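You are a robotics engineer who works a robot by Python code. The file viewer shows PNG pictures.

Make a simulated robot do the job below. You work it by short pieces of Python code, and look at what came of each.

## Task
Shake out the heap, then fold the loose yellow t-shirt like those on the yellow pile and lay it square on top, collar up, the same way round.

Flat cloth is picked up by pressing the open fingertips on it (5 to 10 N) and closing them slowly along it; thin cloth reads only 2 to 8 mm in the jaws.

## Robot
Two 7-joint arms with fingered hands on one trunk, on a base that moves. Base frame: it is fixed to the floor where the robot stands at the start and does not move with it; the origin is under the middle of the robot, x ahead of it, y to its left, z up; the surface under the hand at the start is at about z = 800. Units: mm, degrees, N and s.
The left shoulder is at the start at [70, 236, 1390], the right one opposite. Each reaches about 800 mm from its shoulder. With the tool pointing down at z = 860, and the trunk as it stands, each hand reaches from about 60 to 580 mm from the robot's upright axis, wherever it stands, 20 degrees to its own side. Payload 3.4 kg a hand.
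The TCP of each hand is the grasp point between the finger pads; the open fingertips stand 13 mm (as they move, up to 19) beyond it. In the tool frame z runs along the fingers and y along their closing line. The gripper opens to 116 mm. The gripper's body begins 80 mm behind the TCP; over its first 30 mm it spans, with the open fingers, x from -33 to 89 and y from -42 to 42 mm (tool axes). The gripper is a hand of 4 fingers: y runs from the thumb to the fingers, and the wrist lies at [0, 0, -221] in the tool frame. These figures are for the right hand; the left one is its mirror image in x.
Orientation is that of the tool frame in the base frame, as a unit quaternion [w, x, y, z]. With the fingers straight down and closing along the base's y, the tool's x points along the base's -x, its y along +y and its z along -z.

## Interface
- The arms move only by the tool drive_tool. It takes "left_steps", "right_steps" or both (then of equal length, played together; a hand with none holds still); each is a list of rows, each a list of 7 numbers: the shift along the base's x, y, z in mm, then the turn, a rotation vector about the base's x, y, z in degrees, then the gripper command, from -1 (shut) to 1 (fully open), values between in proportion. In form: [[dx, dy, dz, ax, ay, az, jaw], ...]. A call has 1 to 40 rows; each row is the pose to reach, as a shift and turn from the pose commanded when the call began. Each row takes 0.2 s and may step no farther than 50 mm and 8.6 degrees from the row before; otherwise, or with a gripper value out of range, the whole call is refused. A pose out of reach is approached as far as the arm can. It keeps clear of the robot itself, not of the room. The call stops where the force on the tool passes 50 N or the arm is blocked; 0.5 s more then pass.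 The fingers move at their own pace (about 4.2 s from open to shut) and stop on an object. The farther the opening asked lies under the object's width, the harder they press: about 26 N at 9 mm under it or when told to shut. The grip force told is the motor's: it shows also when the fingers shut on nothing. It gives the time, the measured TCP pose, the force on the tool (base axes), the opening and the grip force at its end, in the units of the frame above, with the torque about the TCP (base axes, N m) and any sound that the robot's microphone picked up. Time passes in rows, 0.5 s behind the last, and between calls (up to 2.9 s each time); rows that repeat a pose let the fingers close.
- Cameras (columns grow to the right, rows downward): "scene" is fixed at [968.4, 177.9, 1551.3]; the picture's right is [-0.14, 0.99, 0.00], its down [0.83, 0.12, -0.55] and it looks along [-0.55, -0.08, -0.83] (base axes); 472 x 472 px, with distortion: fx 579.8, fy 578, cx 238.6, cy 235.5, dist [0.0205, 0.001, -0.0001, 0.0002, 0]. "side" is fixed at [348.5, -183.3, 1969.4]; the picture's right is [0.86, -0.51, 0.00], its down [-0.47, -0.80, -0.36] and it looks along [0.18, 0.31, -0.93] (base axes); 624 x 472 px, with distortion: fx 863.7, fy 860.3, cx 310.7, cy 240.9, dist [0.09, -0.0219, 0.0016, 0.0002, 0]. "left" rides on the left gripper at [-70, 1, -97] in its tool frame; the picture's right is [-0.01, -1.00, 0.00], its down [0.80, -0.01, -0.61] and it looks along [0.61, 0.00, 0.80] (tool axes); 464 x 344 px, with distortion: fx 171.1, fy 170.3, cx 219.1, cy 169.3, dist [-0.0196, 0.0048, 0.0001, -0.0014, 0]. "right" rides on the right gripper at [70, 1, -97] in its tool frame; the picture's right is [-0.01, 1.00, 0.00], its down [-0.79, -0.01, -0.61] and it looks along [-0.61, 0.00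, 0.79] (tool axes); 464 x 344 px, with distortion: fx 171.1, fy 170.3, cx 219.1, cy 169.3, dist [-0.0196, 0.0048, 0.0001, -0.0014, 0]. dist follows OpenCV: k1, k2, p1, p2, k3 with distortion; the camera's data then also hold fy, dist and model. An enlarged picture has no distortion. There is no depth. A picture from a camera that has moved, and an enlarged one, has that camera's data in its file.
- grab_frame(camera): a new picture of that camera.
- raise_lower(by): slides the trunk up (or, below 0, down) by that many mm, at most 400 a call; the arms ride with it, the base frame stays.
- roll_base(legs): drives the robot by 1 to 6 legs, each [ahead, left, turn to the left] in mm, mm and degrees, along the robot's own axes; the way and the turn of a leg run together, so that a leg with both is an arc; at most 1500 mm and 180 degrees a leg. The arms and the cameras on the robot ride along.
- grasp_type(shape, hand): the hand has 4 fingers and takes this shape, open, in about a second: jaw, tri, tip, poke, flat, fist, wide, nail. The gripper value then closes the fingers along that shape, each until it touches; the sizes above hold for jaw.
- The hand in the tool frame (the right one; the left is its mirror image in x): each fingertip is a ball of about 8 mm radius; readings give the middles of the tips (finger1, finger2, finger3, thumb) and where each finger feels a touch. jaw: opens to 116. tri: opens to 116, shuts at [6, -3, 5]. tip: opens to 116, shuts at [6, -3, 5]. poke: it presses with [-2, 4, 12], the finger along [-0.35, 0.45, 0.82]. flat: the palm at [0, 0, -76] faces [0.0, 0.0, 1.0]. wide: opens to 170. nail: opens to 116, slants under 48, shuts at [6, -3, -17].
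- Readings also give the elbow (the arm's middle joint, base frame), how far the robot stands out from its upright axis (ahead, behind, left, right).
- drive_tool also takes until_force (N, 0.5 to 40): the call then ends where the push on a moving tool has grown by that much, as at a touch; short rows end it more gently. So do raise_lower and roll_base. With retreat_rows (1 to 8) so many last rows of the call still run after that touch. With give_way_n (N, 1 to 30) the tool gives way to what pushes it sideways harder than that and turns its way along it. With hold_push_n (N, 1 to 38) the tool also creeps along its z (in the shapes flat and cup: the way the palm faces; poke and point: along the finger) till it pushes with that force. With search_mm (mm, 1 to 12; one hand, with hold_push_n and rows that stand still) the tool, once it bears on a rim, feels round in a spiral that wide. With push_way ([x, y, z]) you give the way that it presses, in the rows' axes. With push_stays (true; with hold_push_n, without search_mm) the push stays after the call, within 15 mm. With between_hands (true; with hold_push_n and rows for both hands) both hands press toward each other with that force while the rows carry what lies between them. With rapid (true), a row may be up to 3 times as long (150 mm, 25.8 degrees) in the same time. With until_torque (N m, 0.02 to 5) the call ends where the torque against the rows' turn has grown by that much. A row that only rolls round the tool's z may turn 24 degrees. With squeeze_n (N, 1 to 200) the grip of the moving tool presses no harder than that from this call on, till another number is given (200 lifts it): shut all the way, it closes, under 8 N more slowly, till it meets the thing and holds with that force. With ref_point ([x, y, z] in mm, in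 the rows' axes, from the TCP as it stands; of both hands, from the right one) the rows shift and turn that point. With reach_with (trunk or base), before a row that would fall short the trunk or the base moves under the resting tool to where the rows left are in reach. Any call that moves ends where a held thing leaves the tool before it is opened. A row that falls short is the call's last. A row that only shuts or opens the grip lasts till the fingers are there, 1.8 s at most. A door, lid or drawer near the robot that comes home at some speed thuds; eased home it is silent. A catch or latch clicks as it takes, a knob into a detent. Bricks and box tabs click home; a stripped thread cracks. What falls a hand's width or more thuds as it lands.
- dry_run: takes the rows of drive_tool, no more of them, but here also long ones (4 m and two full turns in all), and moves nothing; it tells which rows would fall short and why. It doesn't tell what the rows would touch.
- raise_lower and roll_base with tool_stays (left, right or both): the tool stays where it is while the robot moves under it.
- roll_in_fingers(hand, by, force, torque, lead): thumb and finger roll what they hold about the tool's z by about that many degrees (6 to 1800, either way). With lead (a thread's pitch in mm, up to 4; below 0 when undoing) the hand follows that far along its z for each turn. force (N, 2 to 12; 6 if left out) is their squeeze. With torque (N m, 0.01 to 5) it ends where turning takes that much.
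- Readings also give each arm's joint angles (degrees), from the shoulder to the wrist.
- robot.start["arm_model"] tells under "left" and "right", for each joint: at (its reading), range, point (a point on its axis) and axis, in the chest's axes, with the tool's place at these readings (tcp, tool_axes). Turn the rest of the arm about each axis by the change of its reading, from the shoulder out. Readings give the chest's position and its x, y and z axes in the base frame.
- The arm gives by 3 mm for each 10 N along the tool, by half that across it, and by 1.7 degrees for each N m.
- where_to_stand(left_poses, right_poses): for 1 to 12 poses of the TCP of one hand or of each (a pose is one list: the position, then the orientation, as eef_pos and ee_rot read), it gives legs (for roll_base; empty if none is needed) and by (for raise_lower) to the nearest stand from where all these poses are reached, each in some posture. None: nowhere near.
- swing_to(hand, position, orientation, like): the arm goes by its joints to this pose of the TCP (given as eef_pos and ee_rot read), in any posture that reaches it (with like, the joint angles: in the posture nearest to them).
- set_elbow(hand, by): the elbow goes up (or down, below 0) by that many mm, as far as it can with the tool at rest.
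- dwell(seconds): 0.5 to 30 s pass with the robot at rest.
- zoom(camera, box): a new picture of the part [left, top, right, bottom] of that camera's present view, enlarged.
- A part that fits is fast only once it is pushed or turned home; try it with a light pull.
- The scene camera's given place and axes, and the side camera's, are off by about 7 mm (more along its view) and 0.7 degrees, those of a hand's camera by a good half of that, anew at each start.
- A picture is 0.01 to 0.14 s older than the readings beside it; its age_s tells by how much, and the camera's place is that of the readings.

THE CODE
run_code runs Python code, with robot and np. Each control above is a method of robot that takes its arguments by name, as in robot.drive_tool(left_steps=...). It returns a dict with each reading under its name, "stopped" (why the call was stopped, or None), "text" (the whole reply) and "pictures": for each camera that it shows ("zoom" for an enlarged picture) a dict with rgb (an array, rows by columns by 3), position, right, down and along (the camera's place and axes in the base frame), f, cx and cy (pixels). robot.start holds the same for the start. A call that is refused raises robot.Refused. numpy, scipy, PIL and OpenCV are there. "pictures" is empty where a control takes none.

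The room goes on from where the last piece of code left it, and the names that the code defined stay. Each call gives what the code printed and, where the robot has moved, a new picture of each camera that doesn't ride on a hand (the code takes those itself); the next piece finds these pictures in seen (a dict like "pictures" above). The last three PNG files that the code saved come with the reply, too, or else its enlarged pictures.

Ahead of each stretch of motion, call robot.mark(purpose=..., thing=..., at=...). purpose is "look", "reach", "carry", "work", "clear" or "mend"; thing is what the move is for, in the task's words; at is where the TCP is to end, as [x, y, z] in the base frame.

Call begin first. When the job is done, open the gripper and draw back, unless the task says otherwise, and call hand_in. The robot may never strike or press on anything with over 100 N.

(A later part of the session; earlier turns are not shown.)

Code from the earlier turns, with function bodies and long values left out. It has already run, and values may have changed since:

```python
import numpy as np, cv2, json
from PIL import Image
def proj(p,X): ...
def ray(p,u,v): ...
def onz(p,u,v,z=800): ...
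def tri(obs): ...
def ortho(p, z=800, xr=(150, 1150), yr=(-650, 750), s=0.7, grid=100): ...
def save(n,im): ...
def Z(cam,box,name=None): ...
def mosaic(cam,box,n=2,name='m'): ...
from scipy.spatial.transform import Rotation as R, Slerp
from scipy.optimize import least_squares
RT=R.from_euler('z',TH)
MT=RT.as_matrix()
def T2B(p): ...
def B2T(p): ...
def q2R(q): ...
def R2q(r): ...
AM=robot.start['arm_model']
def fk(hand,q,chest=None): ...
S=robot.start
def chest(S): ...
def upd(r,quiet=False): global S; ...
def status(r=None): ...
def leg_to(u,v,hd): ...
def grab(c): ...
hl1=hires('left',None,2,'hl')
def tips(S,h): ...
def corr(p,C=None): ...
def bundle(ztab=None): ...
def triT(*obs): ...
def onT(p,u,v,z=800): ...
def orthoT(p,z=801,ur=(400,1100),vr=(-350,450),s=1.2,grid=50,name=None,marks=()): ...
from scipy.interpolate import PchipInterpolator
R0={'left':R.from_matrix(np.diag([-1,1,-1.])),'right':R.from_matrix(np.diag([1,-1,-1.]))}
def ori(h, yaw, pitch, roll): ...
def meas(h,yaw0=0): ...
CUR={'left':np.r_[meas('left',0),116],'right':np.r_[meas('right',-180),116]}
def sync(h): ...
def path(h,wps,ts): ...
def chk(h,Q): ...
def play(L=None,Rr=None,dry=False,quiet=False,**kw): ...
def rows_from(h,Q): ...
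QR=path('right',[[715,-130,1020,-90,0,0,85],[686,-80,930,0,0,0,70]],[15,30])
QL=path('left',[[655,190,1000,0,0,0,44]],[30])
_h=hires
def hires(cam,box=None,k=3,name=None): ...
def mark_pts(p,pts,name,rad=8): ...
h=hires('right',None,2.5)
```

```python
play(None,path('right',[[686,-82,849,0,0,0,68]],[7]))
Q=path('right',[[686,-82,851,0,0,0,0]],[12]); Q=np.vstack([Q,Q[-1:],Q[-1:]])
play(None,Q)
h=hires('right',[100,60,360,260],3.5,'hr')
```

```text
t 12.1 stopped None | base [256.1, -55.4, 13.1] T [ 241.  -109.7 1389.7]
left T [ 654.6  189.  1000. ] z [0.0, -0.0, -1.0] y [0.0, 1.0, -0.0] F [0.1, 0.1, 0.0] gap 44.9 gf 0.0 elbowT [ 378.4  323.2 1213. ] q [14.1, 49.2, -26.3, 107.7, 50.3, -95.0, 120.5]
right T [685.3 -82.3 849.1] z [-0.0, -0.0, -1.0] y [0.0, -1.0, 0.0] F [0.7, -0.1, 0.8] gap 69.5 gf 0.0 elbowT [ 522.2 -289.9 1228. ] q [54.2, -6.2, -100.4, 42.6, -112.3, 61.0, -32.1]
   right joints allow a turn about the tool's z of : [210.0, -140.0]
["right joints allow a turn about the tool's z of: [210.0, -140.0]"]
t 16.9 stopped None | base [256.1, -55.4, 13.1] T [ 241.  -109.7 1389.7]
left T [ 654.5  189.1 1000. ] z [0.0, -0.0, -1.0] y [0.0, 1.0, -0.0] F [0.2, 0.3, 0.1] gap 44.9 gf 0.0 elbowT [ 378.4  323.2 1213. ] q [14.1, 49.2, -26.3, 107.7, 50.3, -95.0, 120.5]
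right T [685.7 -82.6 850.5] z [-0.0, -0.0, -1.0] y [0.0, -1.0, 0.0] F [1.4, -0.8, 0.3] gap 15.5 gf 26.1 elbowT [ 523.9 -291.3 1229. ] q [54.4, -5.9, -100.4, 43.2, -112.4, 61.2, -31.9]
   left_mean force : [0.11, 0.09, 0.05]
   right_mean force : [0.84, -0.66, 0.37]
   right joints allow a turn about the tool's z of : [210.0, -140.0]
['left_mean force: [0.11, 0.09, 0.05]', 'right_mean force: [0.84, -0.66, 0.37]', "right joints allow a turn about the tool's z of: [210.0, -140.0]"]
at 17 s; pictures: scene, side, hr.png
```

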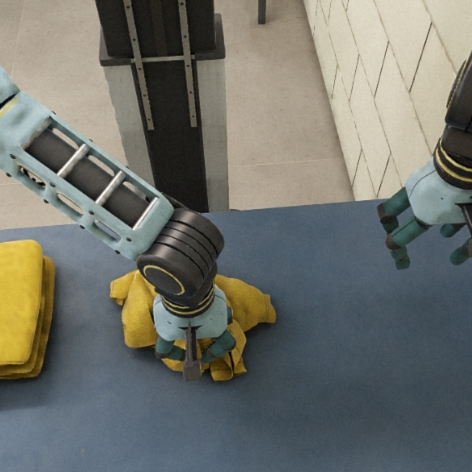

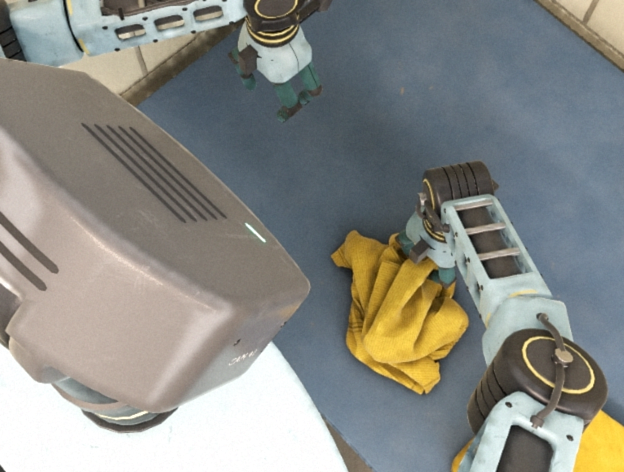

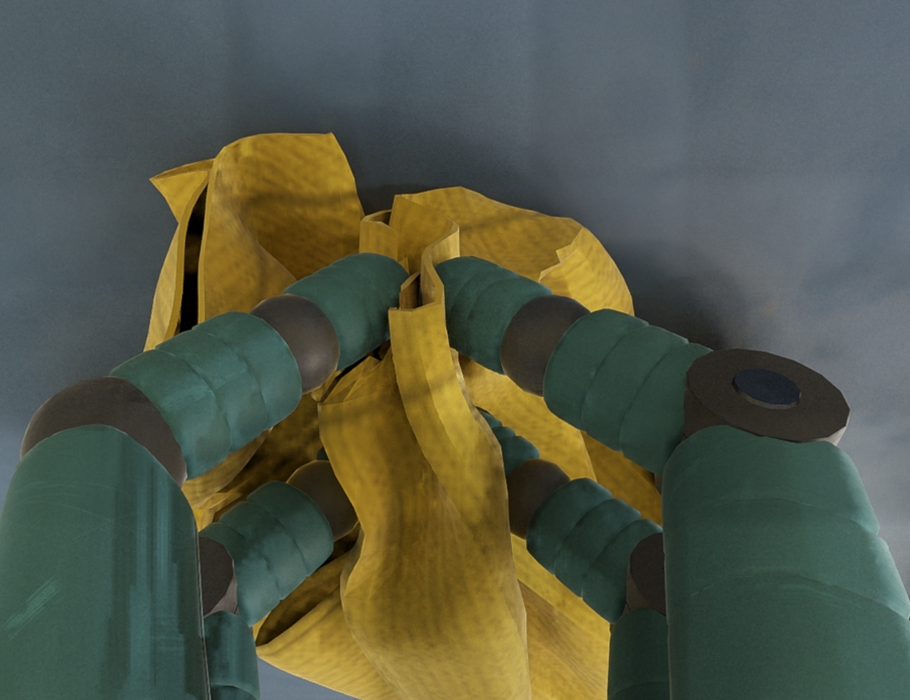

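```python
robot.mark(purpose='work',thing='shake out the heap: lift the first sleeve aside',at=T2B([630,-215,965]).tolist())
play(None,path('right',[[675,-95,910,0,0,0,0],[630,-215,965,0,0,0,0]],[5,13]))
hs3=hires('scene',[60,180,310,410],4,'hs'); hd3=hires('side',[310,190,540,420],4,'hd'); hl3=hires('left',[270,0,464,180],5,'hl')
```

```text
t 20.7 stopped None | base [256.1, -55.4, 13.1] T [ 241.  -110.7 1389.7]
left T [ 654.6  188.6 1000.1] z [0.0, -0.0, -1.0] y [0.0, 1.0, -0.0] F [0.1, 0.2, 0.3] gap 44.9 gf 0.1 elbowT [ 378.4  323.2 1214. ] q [14.1, 49.2, -26.3, 107.7, 50.3, -95.0, 120.4]
right T [ 629.3 -215.3  965.3] z [-0.0, -0.0, -1.0] y [0.0, -1.0, 0.0] F [0.5, -1.0, -0.7] gap 15.5 gf 25.6 elbowT [ 525.7 -483.6 1292. ] q [67.2, 35.6, -100.9, 104.3, -115.2, 72.3, -15.5]
   right joints allow a turn about the tool's z of : [220.0, -160.0]
["right joints allow a turn about the tool's z of: [220.0, -160.0]"]
at 23 s; pictures: scene, side, hs.png, hd.png, hl.png
```

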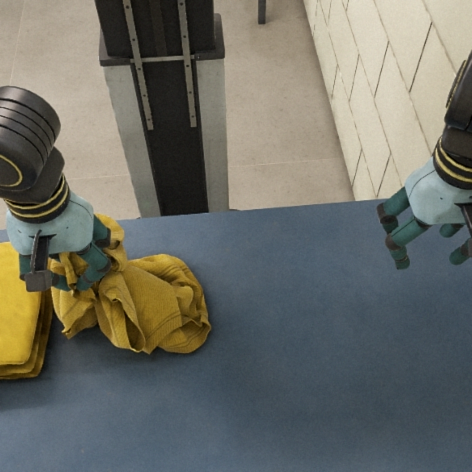

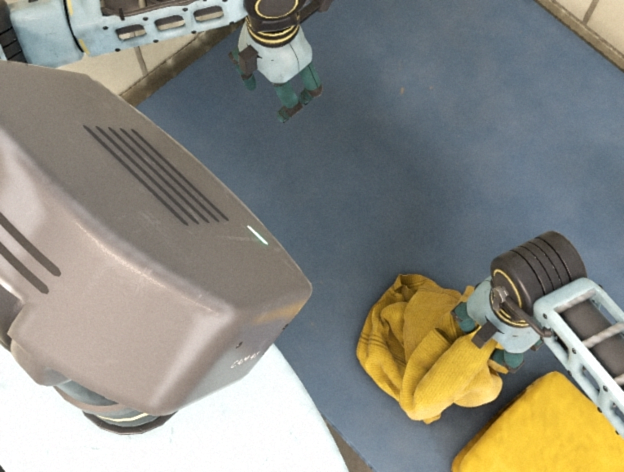

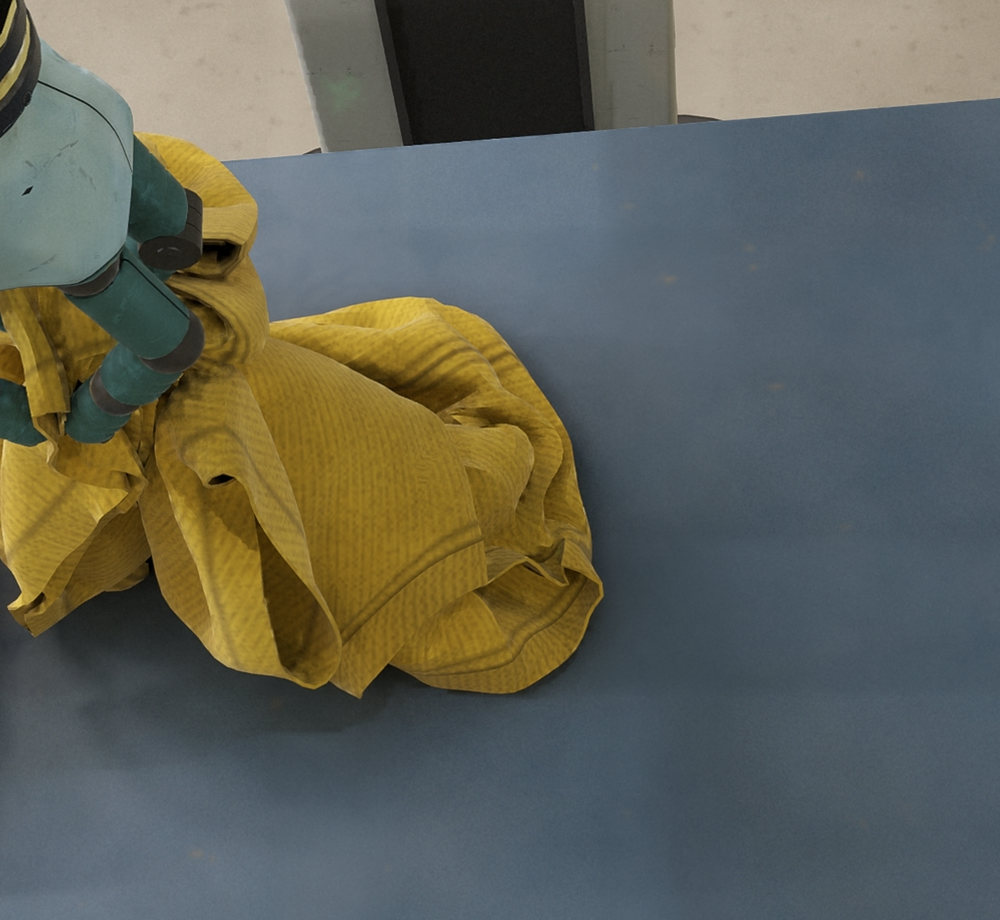

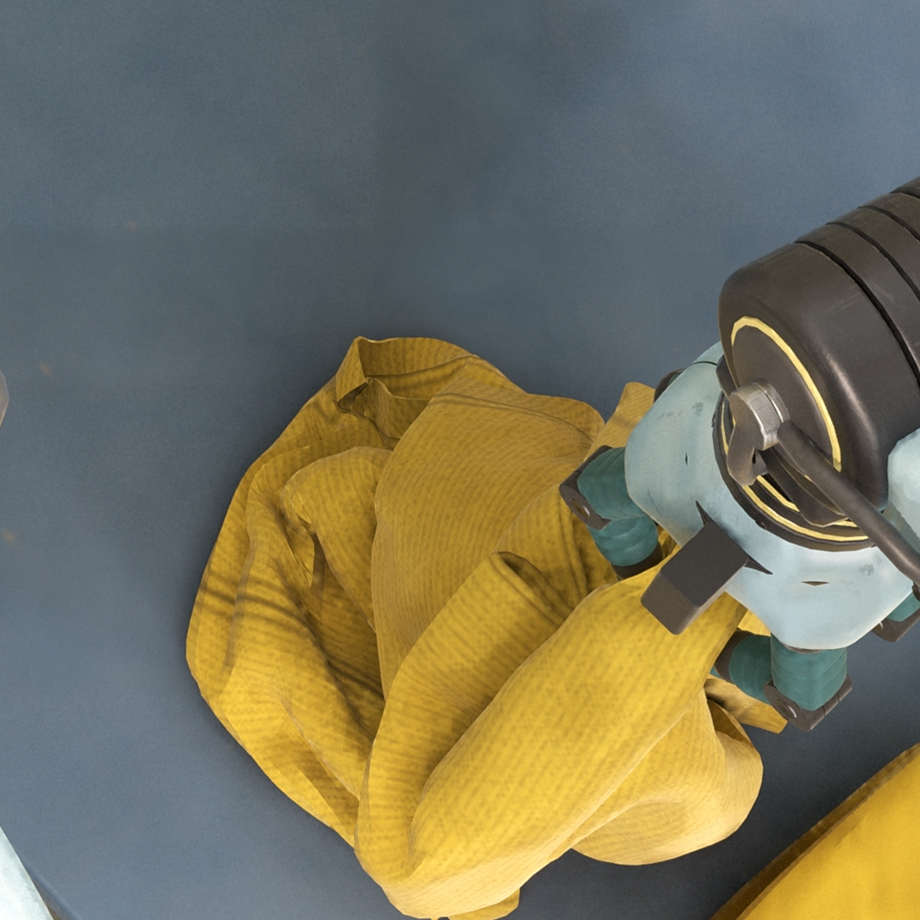

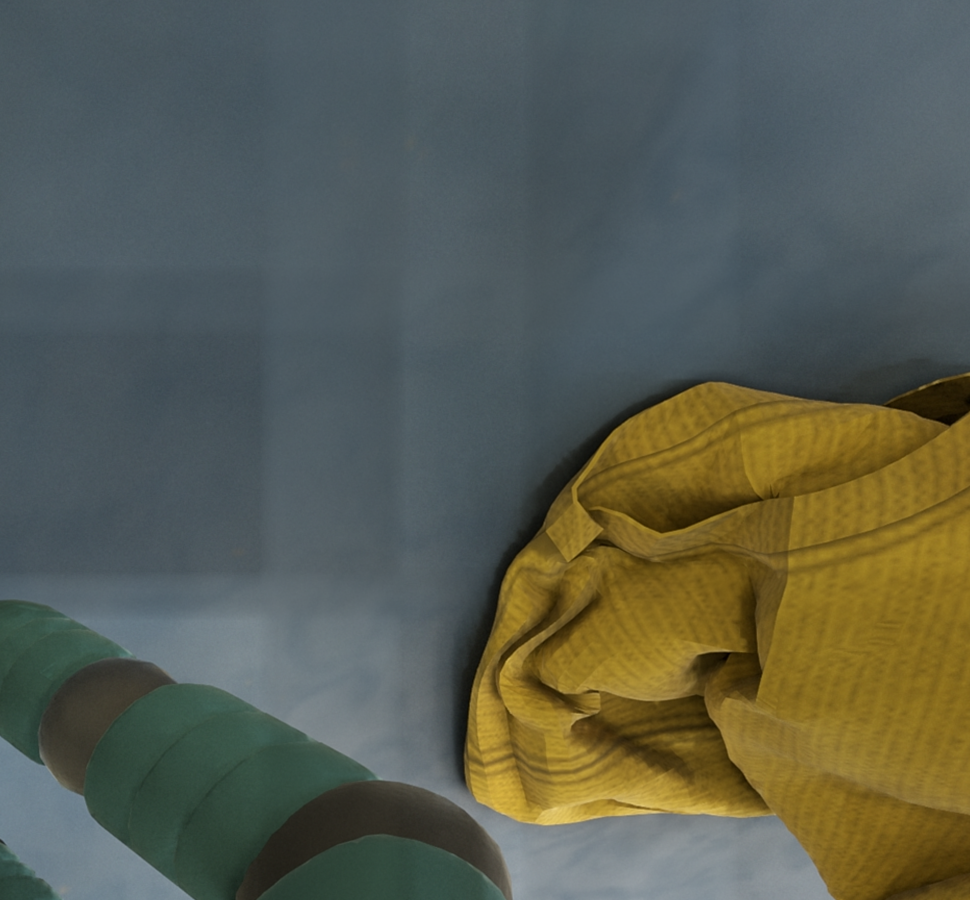

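```python
hr3=hires('right',None,2.5,'hr'); hl4=hires('left',None,2,'hl'); hs4=hires('scene',[20,200,220,370],6,'hs')
```

```text
at 27 s; pictures: hr.png, hl.png, hs.png
```

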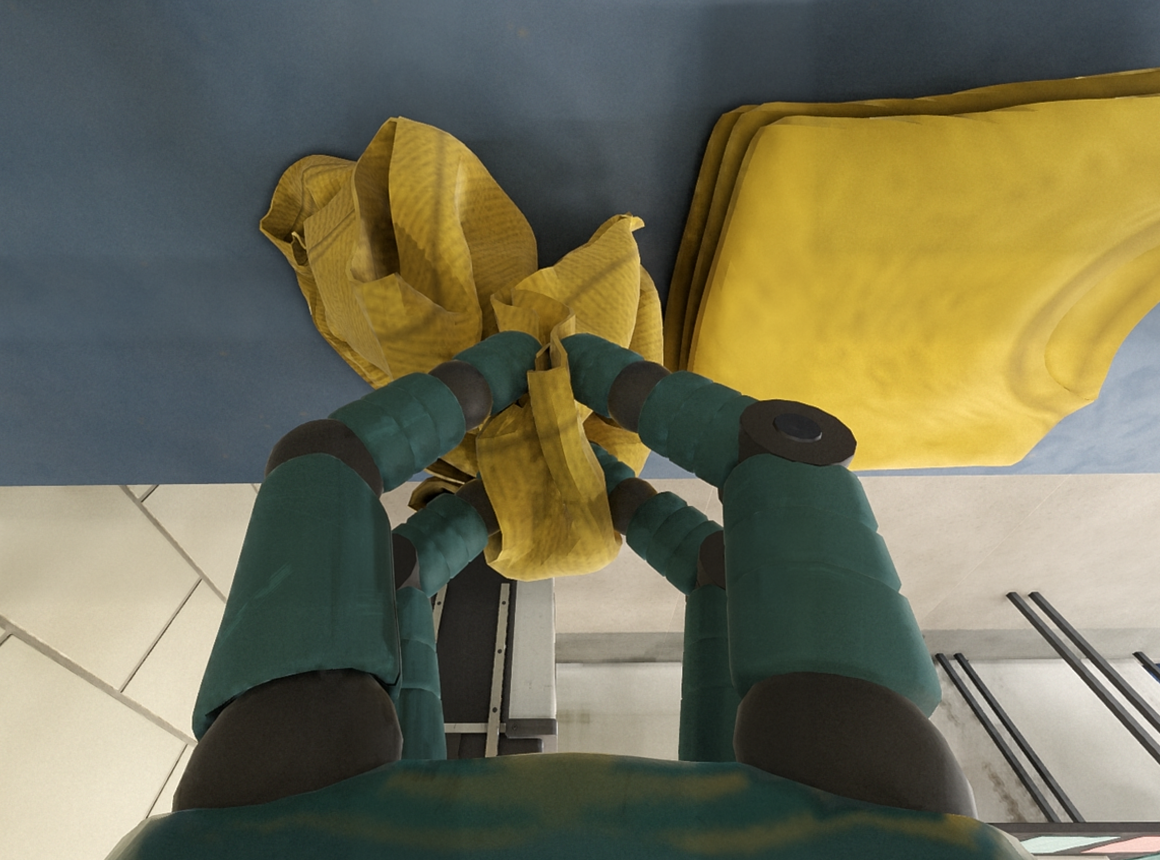

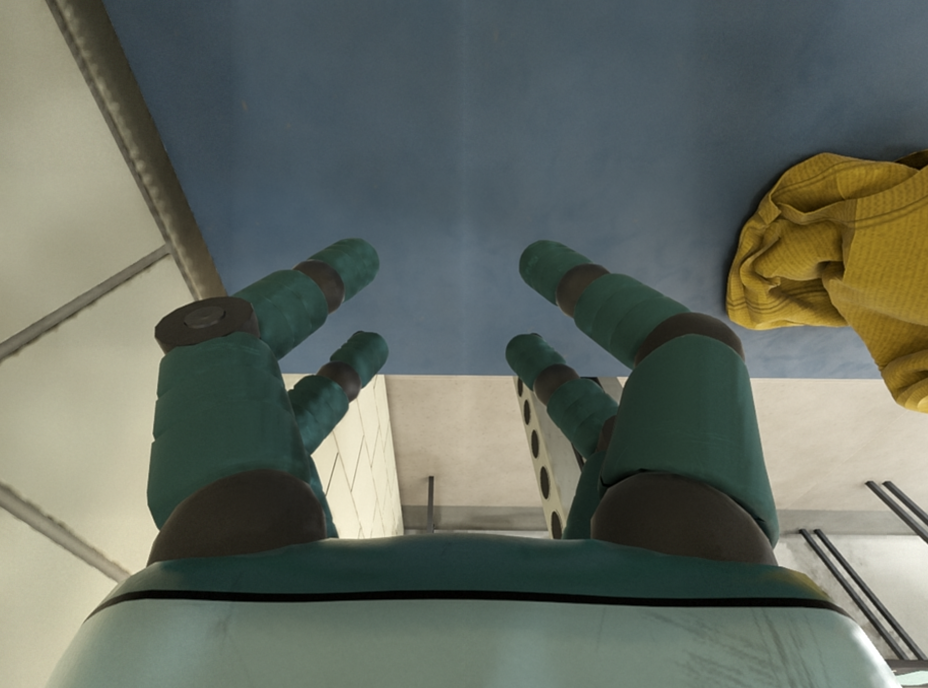

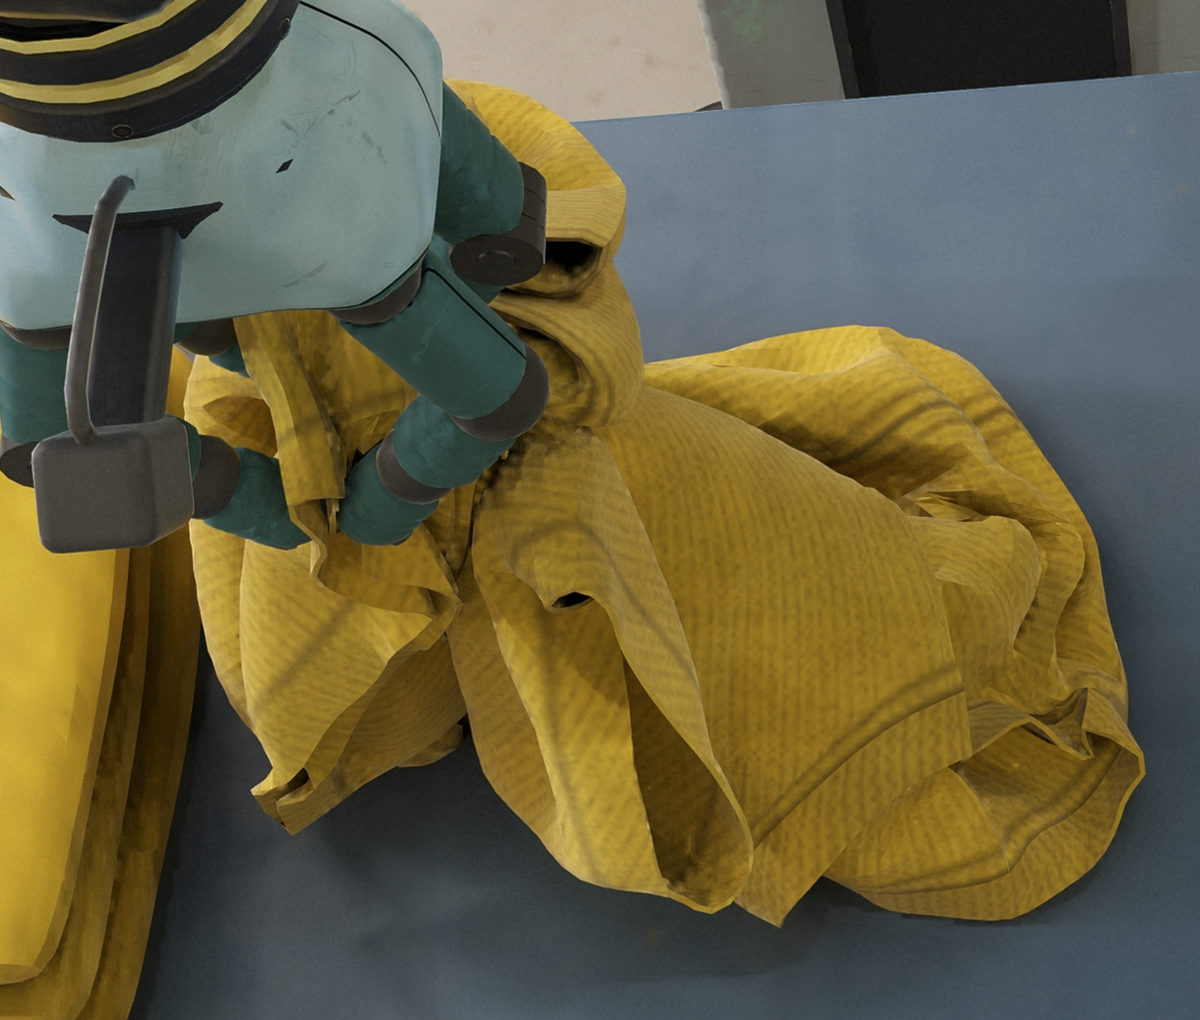

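```python
hr4=hires('right',[95,35,275,185],6,'hr')
print('tip',triT((hs4,708,910),(hr3,397,118)))
print('small loop',triT((hs4,555,605),(hr3,386,372)))
print('hem corner',triT((hs4,968,757),(hl3,790,497),(hd3,430,402)))
print('first sleeve low',triT((hs4,292,832),(hr3,641,222)))
print('hem far',triT((hs4,780,925),(hd3,600,410)))
for q in [(765,127),(1160,97),(1010,465),(1095,400),(1160,305),(1010,370),(1047,362)]: print(q,onT(hr3,*q,857))
hpile=hr3
```

```text
tip (array([ 692.8, -156.1,  860.1]), array([0.6, 0.6]))
small loop (array([ 657.3, -172. ,  963.1]), array([13.7, 13.7]))
hem corner (array([ 650.8, -102.5,  838.2]), array([2. , 5.1, 6.2]))
first sleeve low (array([ 642.3, -262.7,  806. ]), array([1.5, 1.5]))
hem far (array([ 687. , -143. ,  834.9]), array([1.8, 1.8]))
(765, 127) [ 688.  -298.2  857. ]
(1160, 97) [ 696. -445.  857.]
(1010, 465) [ 505.4 -511.4  857. ]
(1095, 400) [ 556.3 -527.3  857. ]
(1160, 305) [ 613.3 -515.7  857. ]
(1010, 370) [ 576.8 -465.3  857. ]
(1047, 362) [ 581.6 -482.2  857. ]
at 29 s; pictures: hr.png
```

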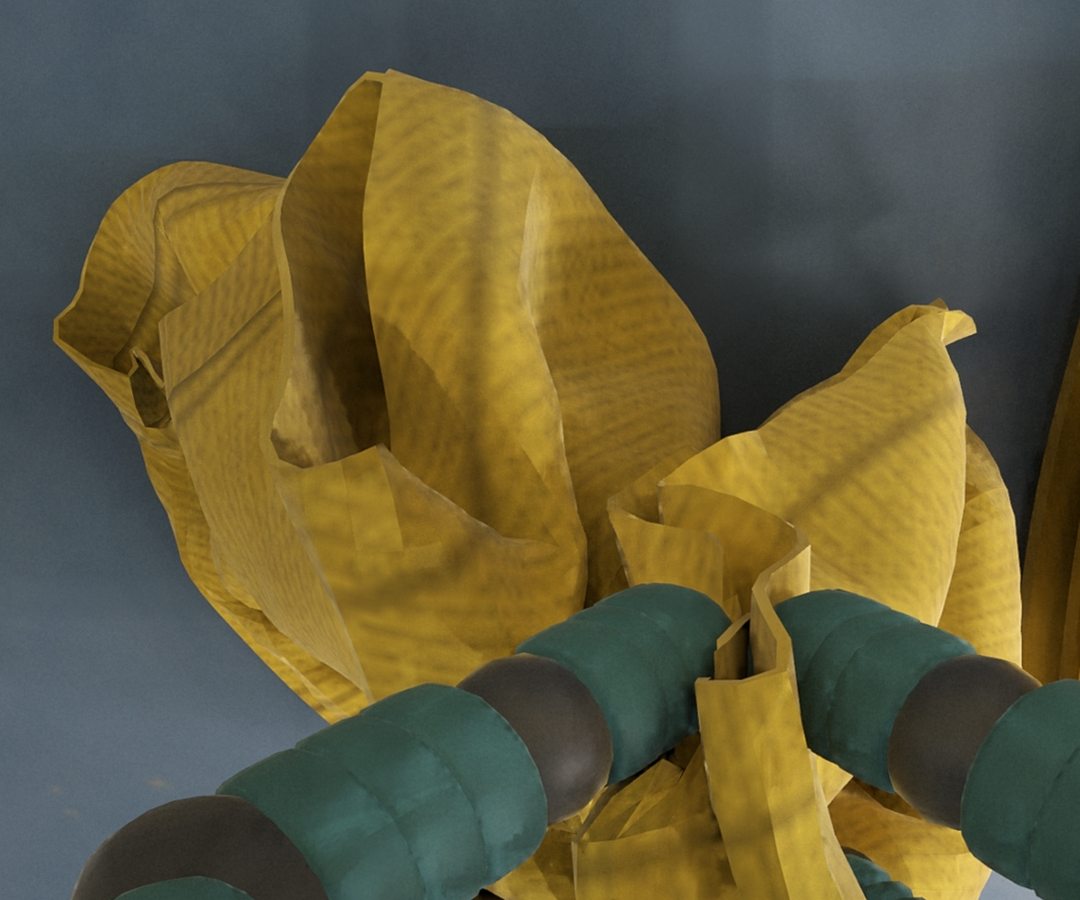

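```python
def epi(pa,u,v,pb,zs):
    return [(z,proj(corr(pb),onz(corr(pa),u,v,z)).round().tolist()) for z in zs]
im=hs4['rgb'].copy()
pts=[(385,447),(277,460),(280,200),(365,220),(487,108),(535,175),(370,690),(480,530),(583,560),(165,320),(945,305)]
for i,(u,v) in enumerate(pts):
    e=epi(hr4,u,v,hs4,range(820,981,20))
    col=[(255,0,0),(0,0,255),(0,255,255),(255,0,255),(255,255,255)][i%5]
    for z,q in e:
        cv2.circle(im,(int(q[0]),int(q[1])),2,col,-1)
        if z%40==0: cv2.putText(im,f'{i}:{z}',(int(q[0])+3,int(q[1])),0,0.33,col,1)
save('e',im[380:960,180:1050].repeat(1,0)); 
Image.fromarray(im[380:960,380:1050]).resize((1340,1160)).save('e.png')
```

```text
at 29 s; pictures: e.png
```

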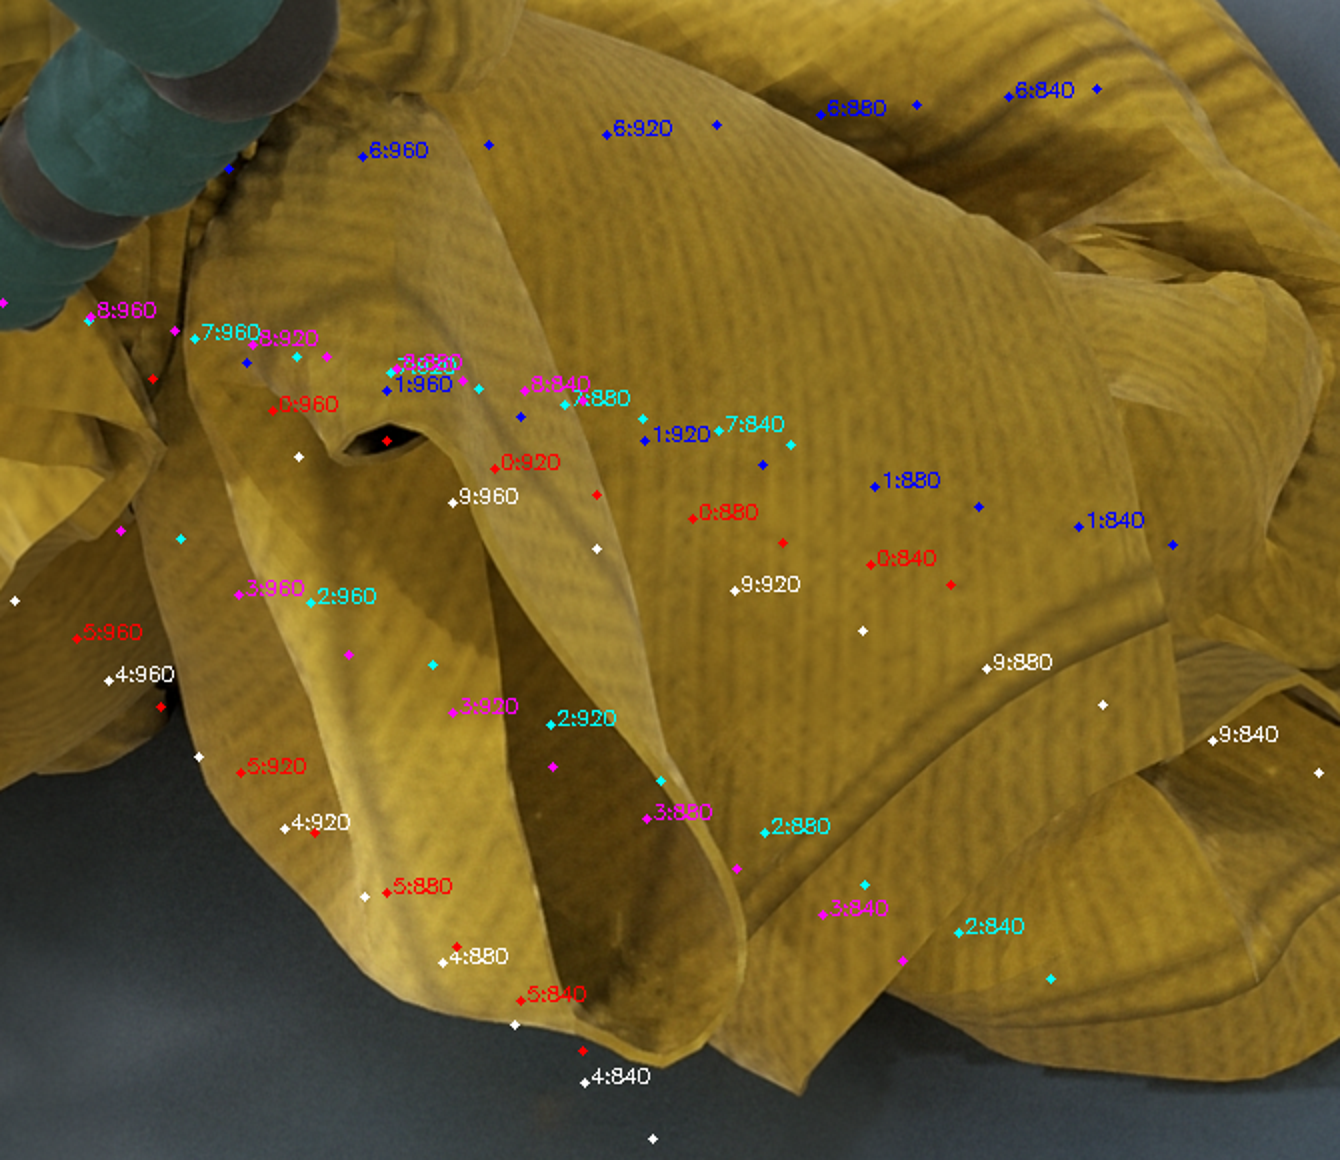

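```python
for (u,v),z in zip(pts,[948,948,900,905,860,888,945,950,935,847]): print((u,v),onT(hr4,u,v,z))
print(onT(hr4,365,75,860),onT(hr4,315,140,880))
print([B2T(x) for x in tips(S,'right')])
```

```text
(385, 447) [ 662.1 -173.6  948. ]
(277, 460) [ 660.8 -161.4  948. ]
(280, 200) [ 679.8 -150.   900. ]
(365, 220) [ 678.  -162.5  905. ]
(487, 108) [ 687.6 -171.4  860. ]
(535, 175) [ 681.2 -182.8  888. ]
(370, 690) [ 629.7 -163.6  945. ]
(480, 530) [ 653.4 -182.9  950. ]
(583, 560) [ 643.  -191.5  935. ]
(165, 320) [ 653.8 -101.4  847. ]
[ 692.2 -152.7  860. ] [ 685.1 -149.5  880. ]
[array([ 648.3, -221. ,  965.2]), array([ 610.2, -224.6,  963.6]), array([ 610.3, -206.1,  963. ]), array([ 648. , -205.6,  962.9])]
at 29 s; pictures: none, as the robot has not moved
```

```python
print('wall',triT((hl1,236,226),(hl4,168,250)))
P0side=dict(robot.start['pictures']['side']);P0side['cam']='side'
print(B2T(onz(corr(P0side),0,425,0)),B2T(onz(corr(P0side),170,283,0)),onT(P0side,78,152),onT(P0side,272,0),onT(hl4,226,297),onT(hl4,100,0))
QR=path('right',[[630,-180,1030,45,0,0,0]],[20])
QL=path('left',[[630,-10,1000,-90,0,-60,60]],[20])
play(QL,QR,dry=True);
```

```text
wall (array([599.1, 430.7, 807.6]), array([0.5, 0.5]))
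[ -0.8 425.9   0. ] [482.8 427.7   0. ] [438.8 400.4 800. ] [831.2 406.5 800. ] [547.6 402.7 800. ] [758.8 402.2 800. ]
left max step (np.float64(15.1), np.float64(8.1))
right max step (np.float64(5.5), np.float64(3.4))
every row is in reach
left fingertips at the last pose, as now bent (base frame): [[649.0, 125.0, 1014.0], [645.0, 143.0, 982.0], [584.0, 129.0, 982.0], [590.0, 111.0, 1014.0]]
right fingertips at the last pose, as now bent (base frame): [[669.0, -22.0, 1030.0], [651.0, -55.0, 1028.0], [636.0, -46.0, 1028.0], [655.0, -13.0, 1028.0]]
at 29 s; pictures: scene, side
```

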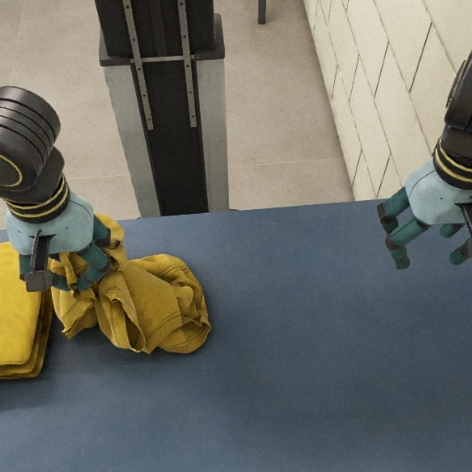

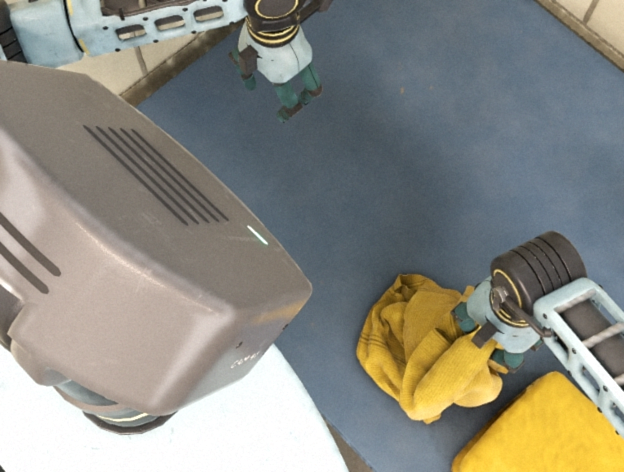

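```python
def elbow_worst(Q,h='left'):
    c,A=chest(S); sh=B2T(c+A@np.array(AM[h]['point'][1])); out=[]
    for q in Q:
        w=q[:3]-221*(MT.T@ori(h,*q[3:6]).apply([0,0,1])); d=np.linalg.norm(w-sh); n=(w-sh)/d
        a=(275**2-305**2+d*d)/(2*d); r=np.sqrt(max(0,275**2-a*a)); out.append((sh[1]+a*n[1]+r*np.sqrt(1-n[1]**2),d,w[1]))
    out=np.array(out); return 'worst elbow v %.0f, max reach %.0f, min %.0f, wrist v %.0f'%(out[:,0].max(),out[:,1].max(),out[:,1].min(),out[:,2].max())
print(elbow_worst(QL))
robot.mark(purpose='reach',thing='second sleeve of the t-shirt',at=T2B([630,-110,980]).tolist())
play(QL,QR)
robot.dwell(seconds=0.5)
hl5=hires('left',None,2.5,'hl'); hr5=hires('right',None,2.5,'hr'); hs5=hires('scene',[0,140,300,400],4,'hs')
```

```text
worst elbow v 367, max reach 431, min 391, wrist v 200
t 33.5 stopped None | base [256.1, -55.4, 13.1] T [ 240.8 -110.9 1389.7]
left T [ 629.1  -11.2 1001.1] z [-0.0, -0.87, -0.5] y [1.0, 0.0, -0.0] F [0.7, 0.6, 2.9] gap 58.5 gf 0.0 elbowT [ 340.2  273.5 1161. ] q [1.5, 35.0, -20.7, 96.8, 93.0, -69.6, 6.7]
right T [ 629.5 -180.5 1030.6] z [-0.0, -0.0, -1.0] y [0.71, -0.71, 0.0] F [0.2, -0.5, -0.9] gap 15.1 gf 25.8 elbowT [ 548.4 -465.3 1326. ] q [76.4, 31.3, -100.2, 108.2, -106.9, 77.7, -55.2]
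   left joints allow a turn about the tool's z of : [170.0, -170.0]
   right joints allow a turn about the tool's z of : [260.0, -120.0]
["left joints allow a turn about the tool's z of: [170.0, -170.0]", "right joints allow a turn about the tool's z of: [260.0, -120.0]"]
at 35 s; pictures: scene, side, hl.png, hr.png, hs.png
```

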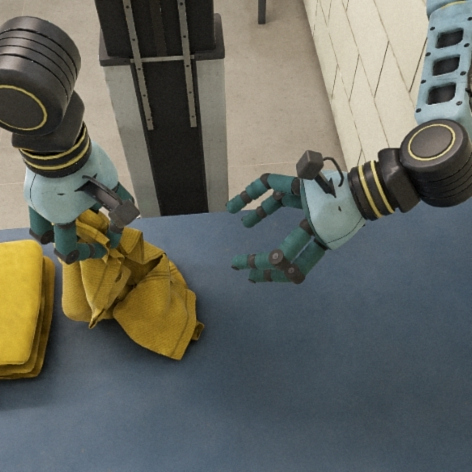

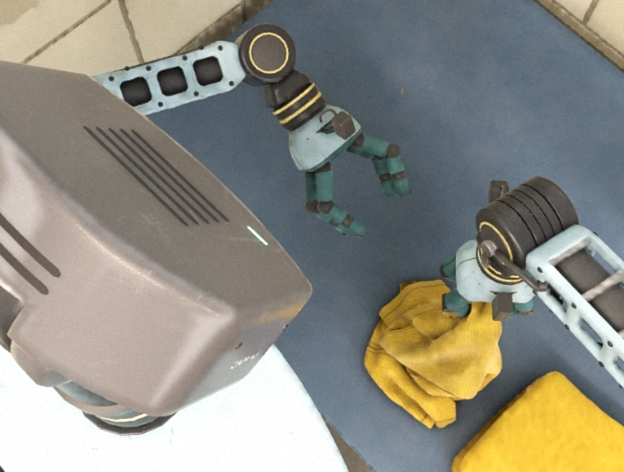

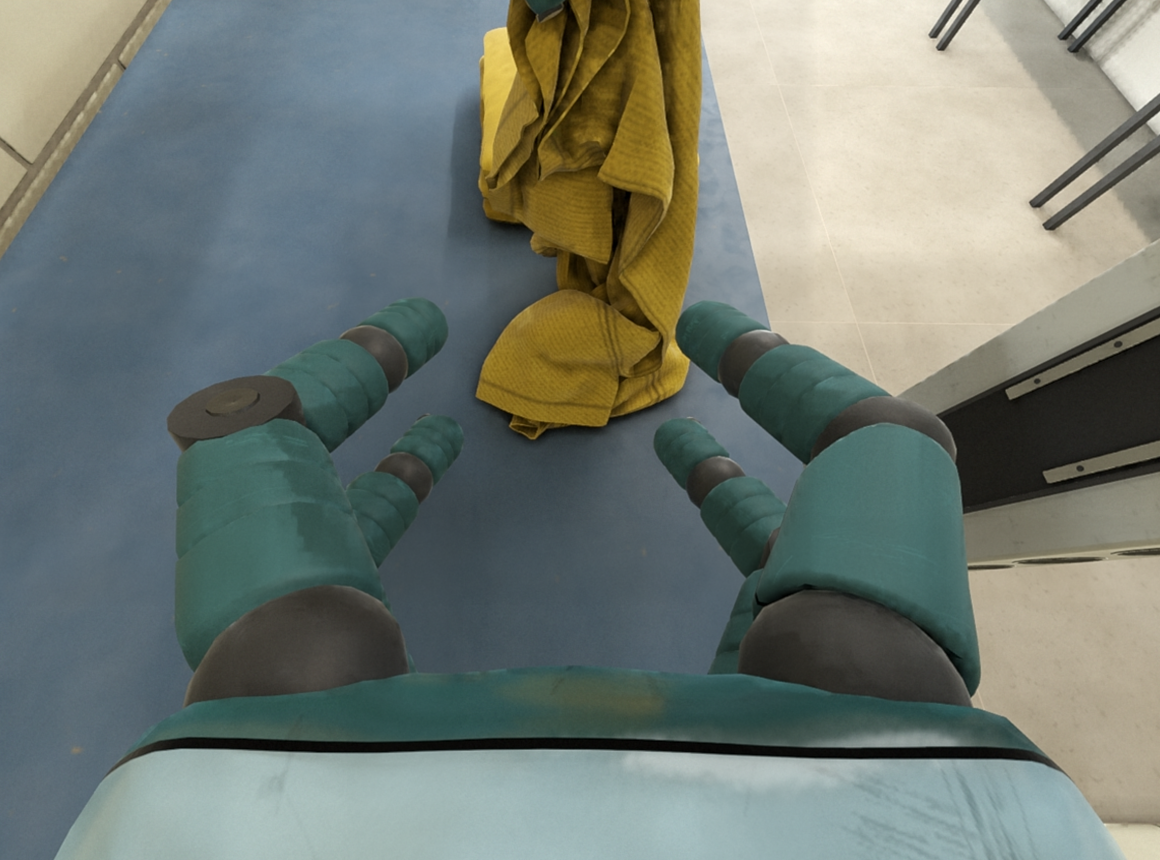

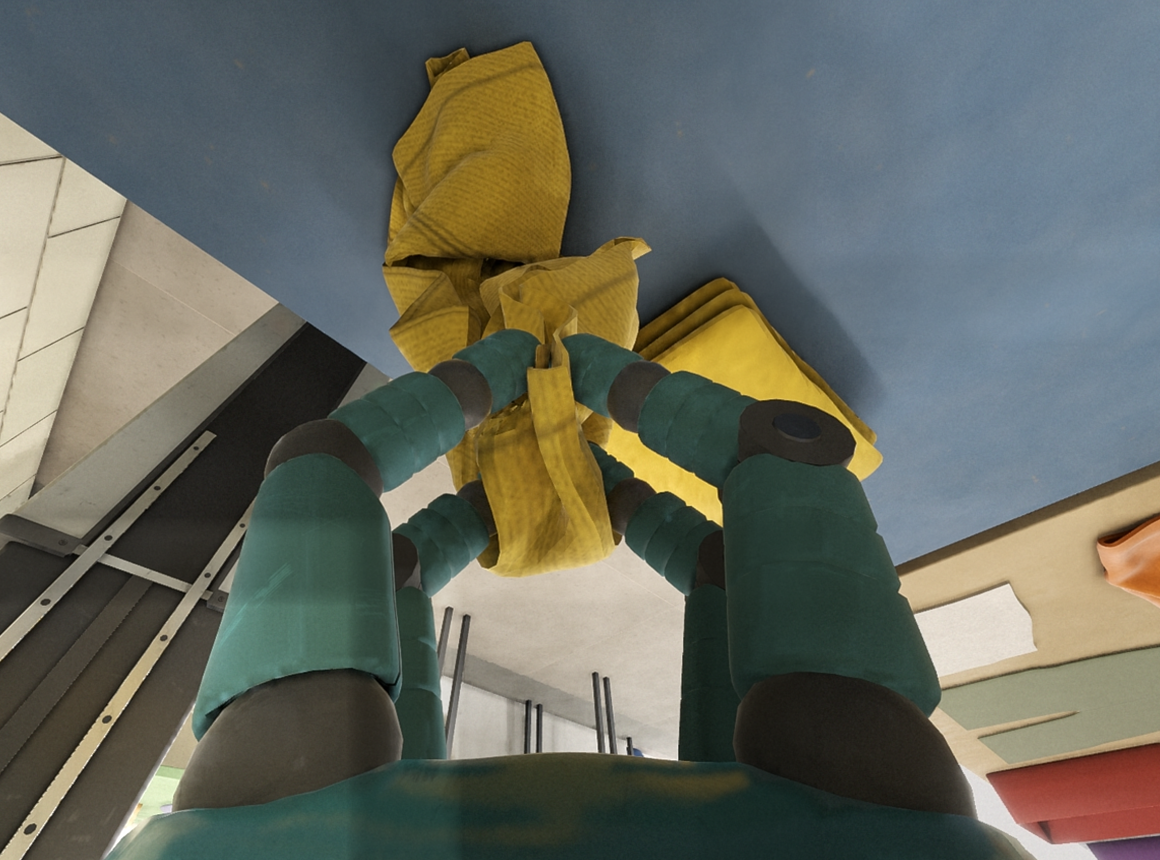

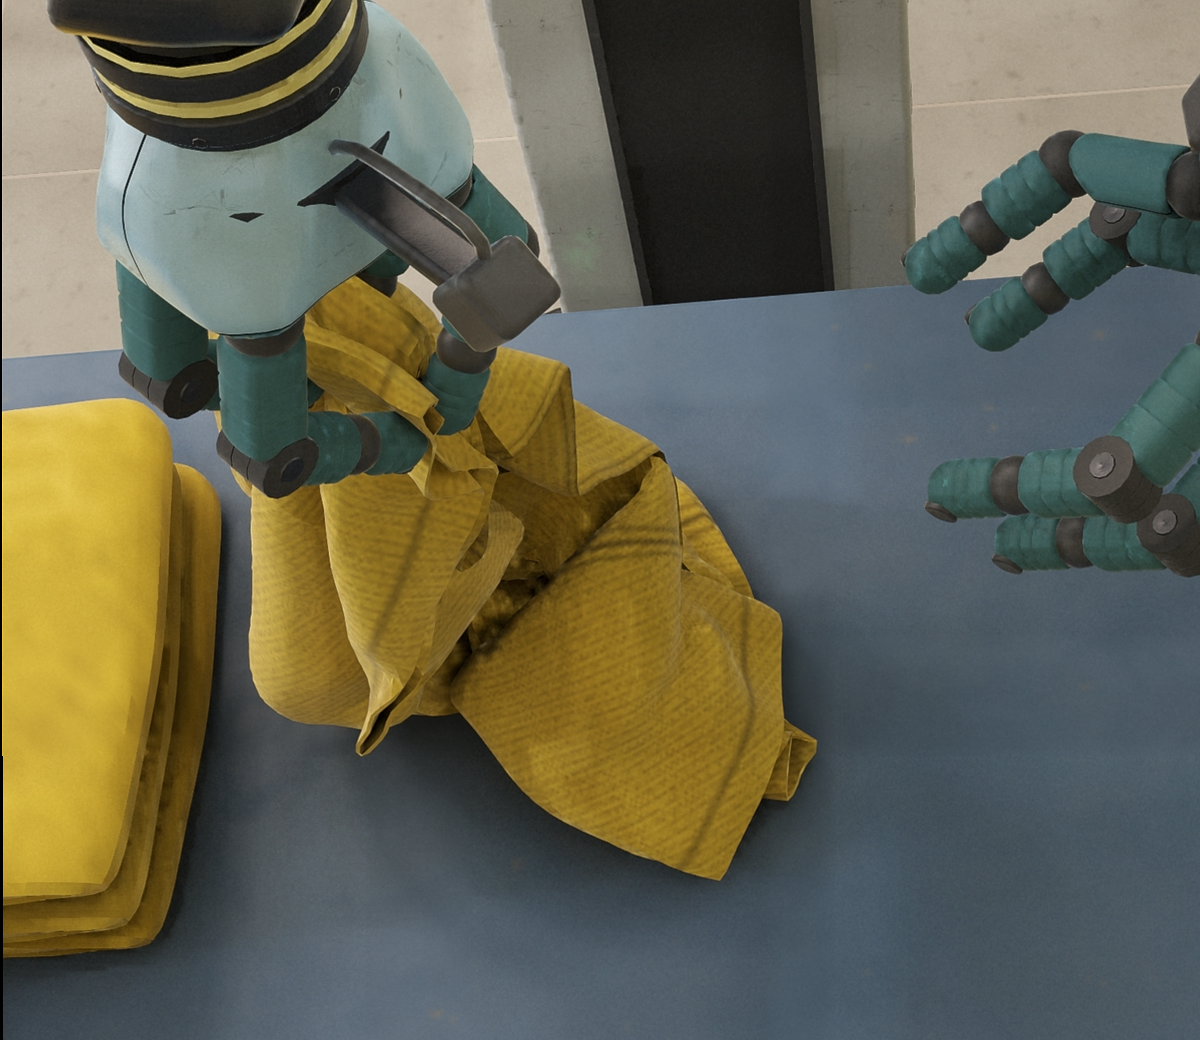

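```python
hl6=hires('left',[170,90,300,190],6,'hl'); hd6=hires('side',[350,260,510,440],5,'hd'); hr6=hires('right',[140,5,270,130],6,'hr')
print('far corner',triT((hs5,720,878),(hl5,476,397),(hr5,528,42)))
print('near corner',triT((hs5,780,615),(hl5,606,425)))
print('shoulder',triT((hs5,455,690),(hr5,560,255)))
print('hem bit',triT((hs5,816,742),(hl5,533,439),(hr5,430,62)))
```

```text
far corner (array([ 687.7, -107.3,  809.9]), array([0.9, 0.9, 1.8]))
near corner (array([590.7, -83.4, 812. ]), array([1.1, 1.1]))
shoulder (array([ 623.8, -193.7,  838. ]), array([0.3, 0.3]))
hem bit (array([642.8, -72.8, 812.3]), array([0.3, 1.3, 1.4]))
at 35 s; pictures: hl.png, hd.png, hr.png
```

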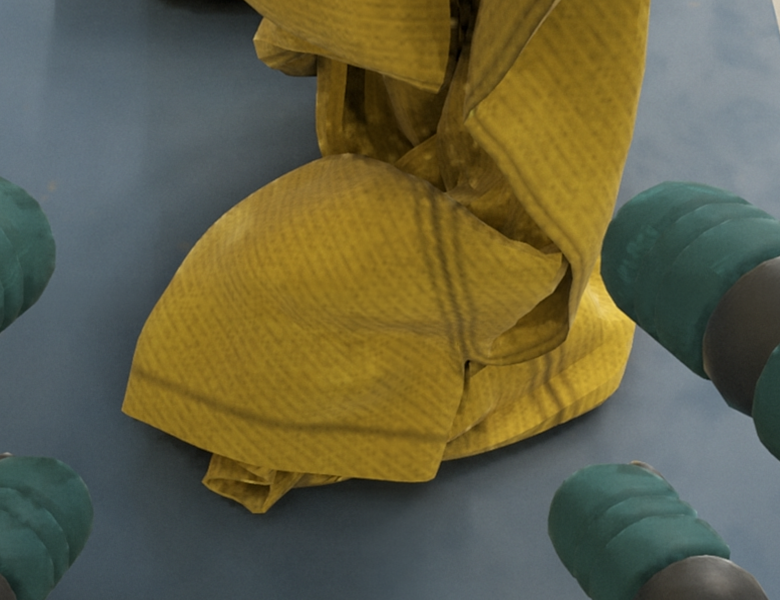

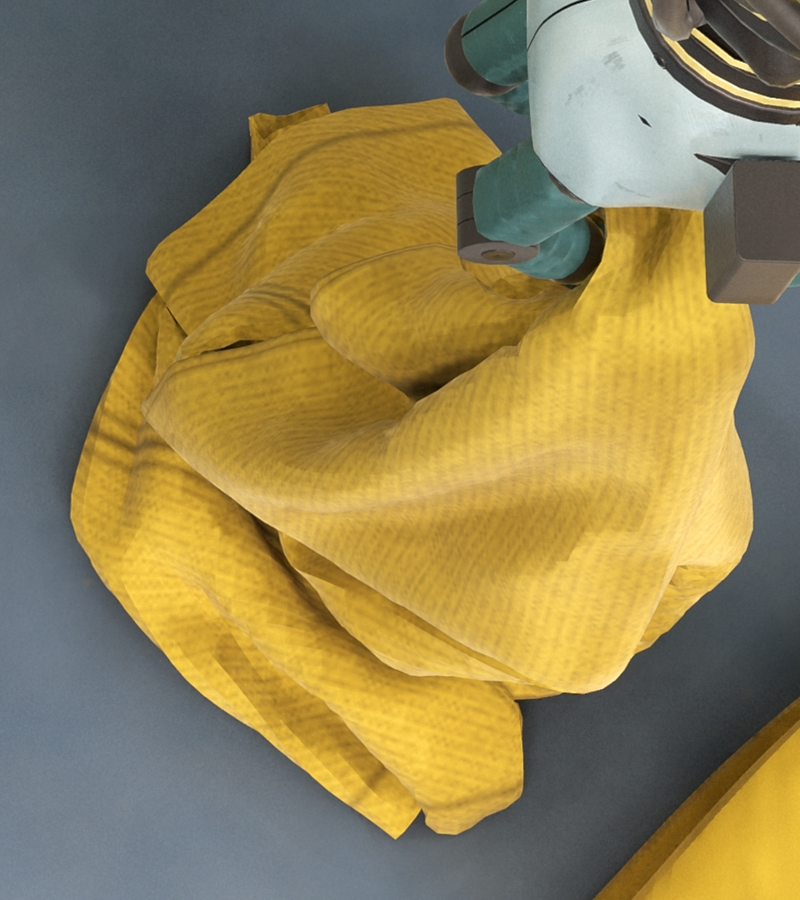

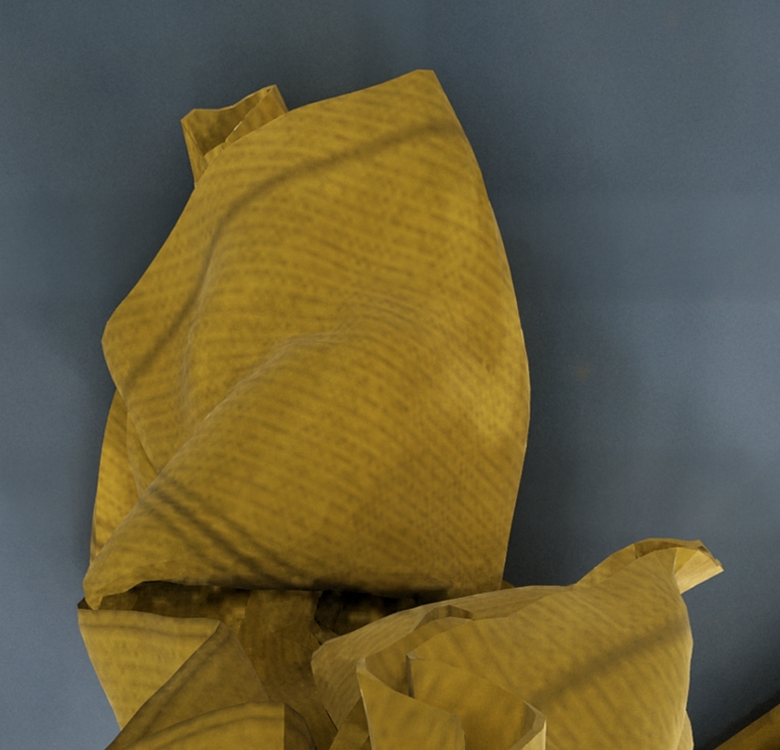

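```python
def btilt(b,tilt,side=0):
    M=R.from_euler('z',b,degrees=True)*R.from_euler('y',-tilt,degrees=True)*R.from_euler('x',side,degrees=True)
    roll,p,yaw=M.as_euler('XYZ',degrees=True); yaw=(yaw-b+180)%360-180+b
    return [yaw,-p,roll]
def tips_at(h,q):
    g=q[6]/2+8; T=np.array([[19,g,4],[-19,g,4],[-19,-g,4],[19,-g,4]])
    return np.array([B2T(t) for t in ori(h,*q[3:6]).apply(T)])+q[:3]
g=np.r_[675,-128,823,btilt(-107,27),36]
tp=tips_at('left',g); print(g,tp)
save('o',np.hstack([orthoT(p,818,(560,740),(-220,-40),2.5,20,marks=tp) for p in (hs5,hl6,hr6)]))
QL=path('left',[np.r_[672,-100,890,btilt(-105,32),36],g+[0,0,8,0,0,0,0]],[10,16])
play(QL,None,dry=True); print(elbow_worst(QL))
```

```text
[ 675.  -128.   823.  -105.2   -7.6  -26.    36. ] [[ 704.3 -121.1  810.8]
 [ 694.4 -153.5  828.1]
 [ 644.7 -138.3  828.1]
 [ 654.6 -105.9  810.8]]
left max step (np.float64(19.8), np.float64(4.4))
every row is in reach
left fingertips at the last pose, as now bent (base frame): [[722.0, 5.0, 837.0], [724.0, 39.0, 819.0], [650.0, 44.0, 819.0], [648.0, 10.0, 836.0]]
worst elbow v 340, max reach 560, min 432, wrist v 178
at 35 s; pictures: scene, side, o.png
```

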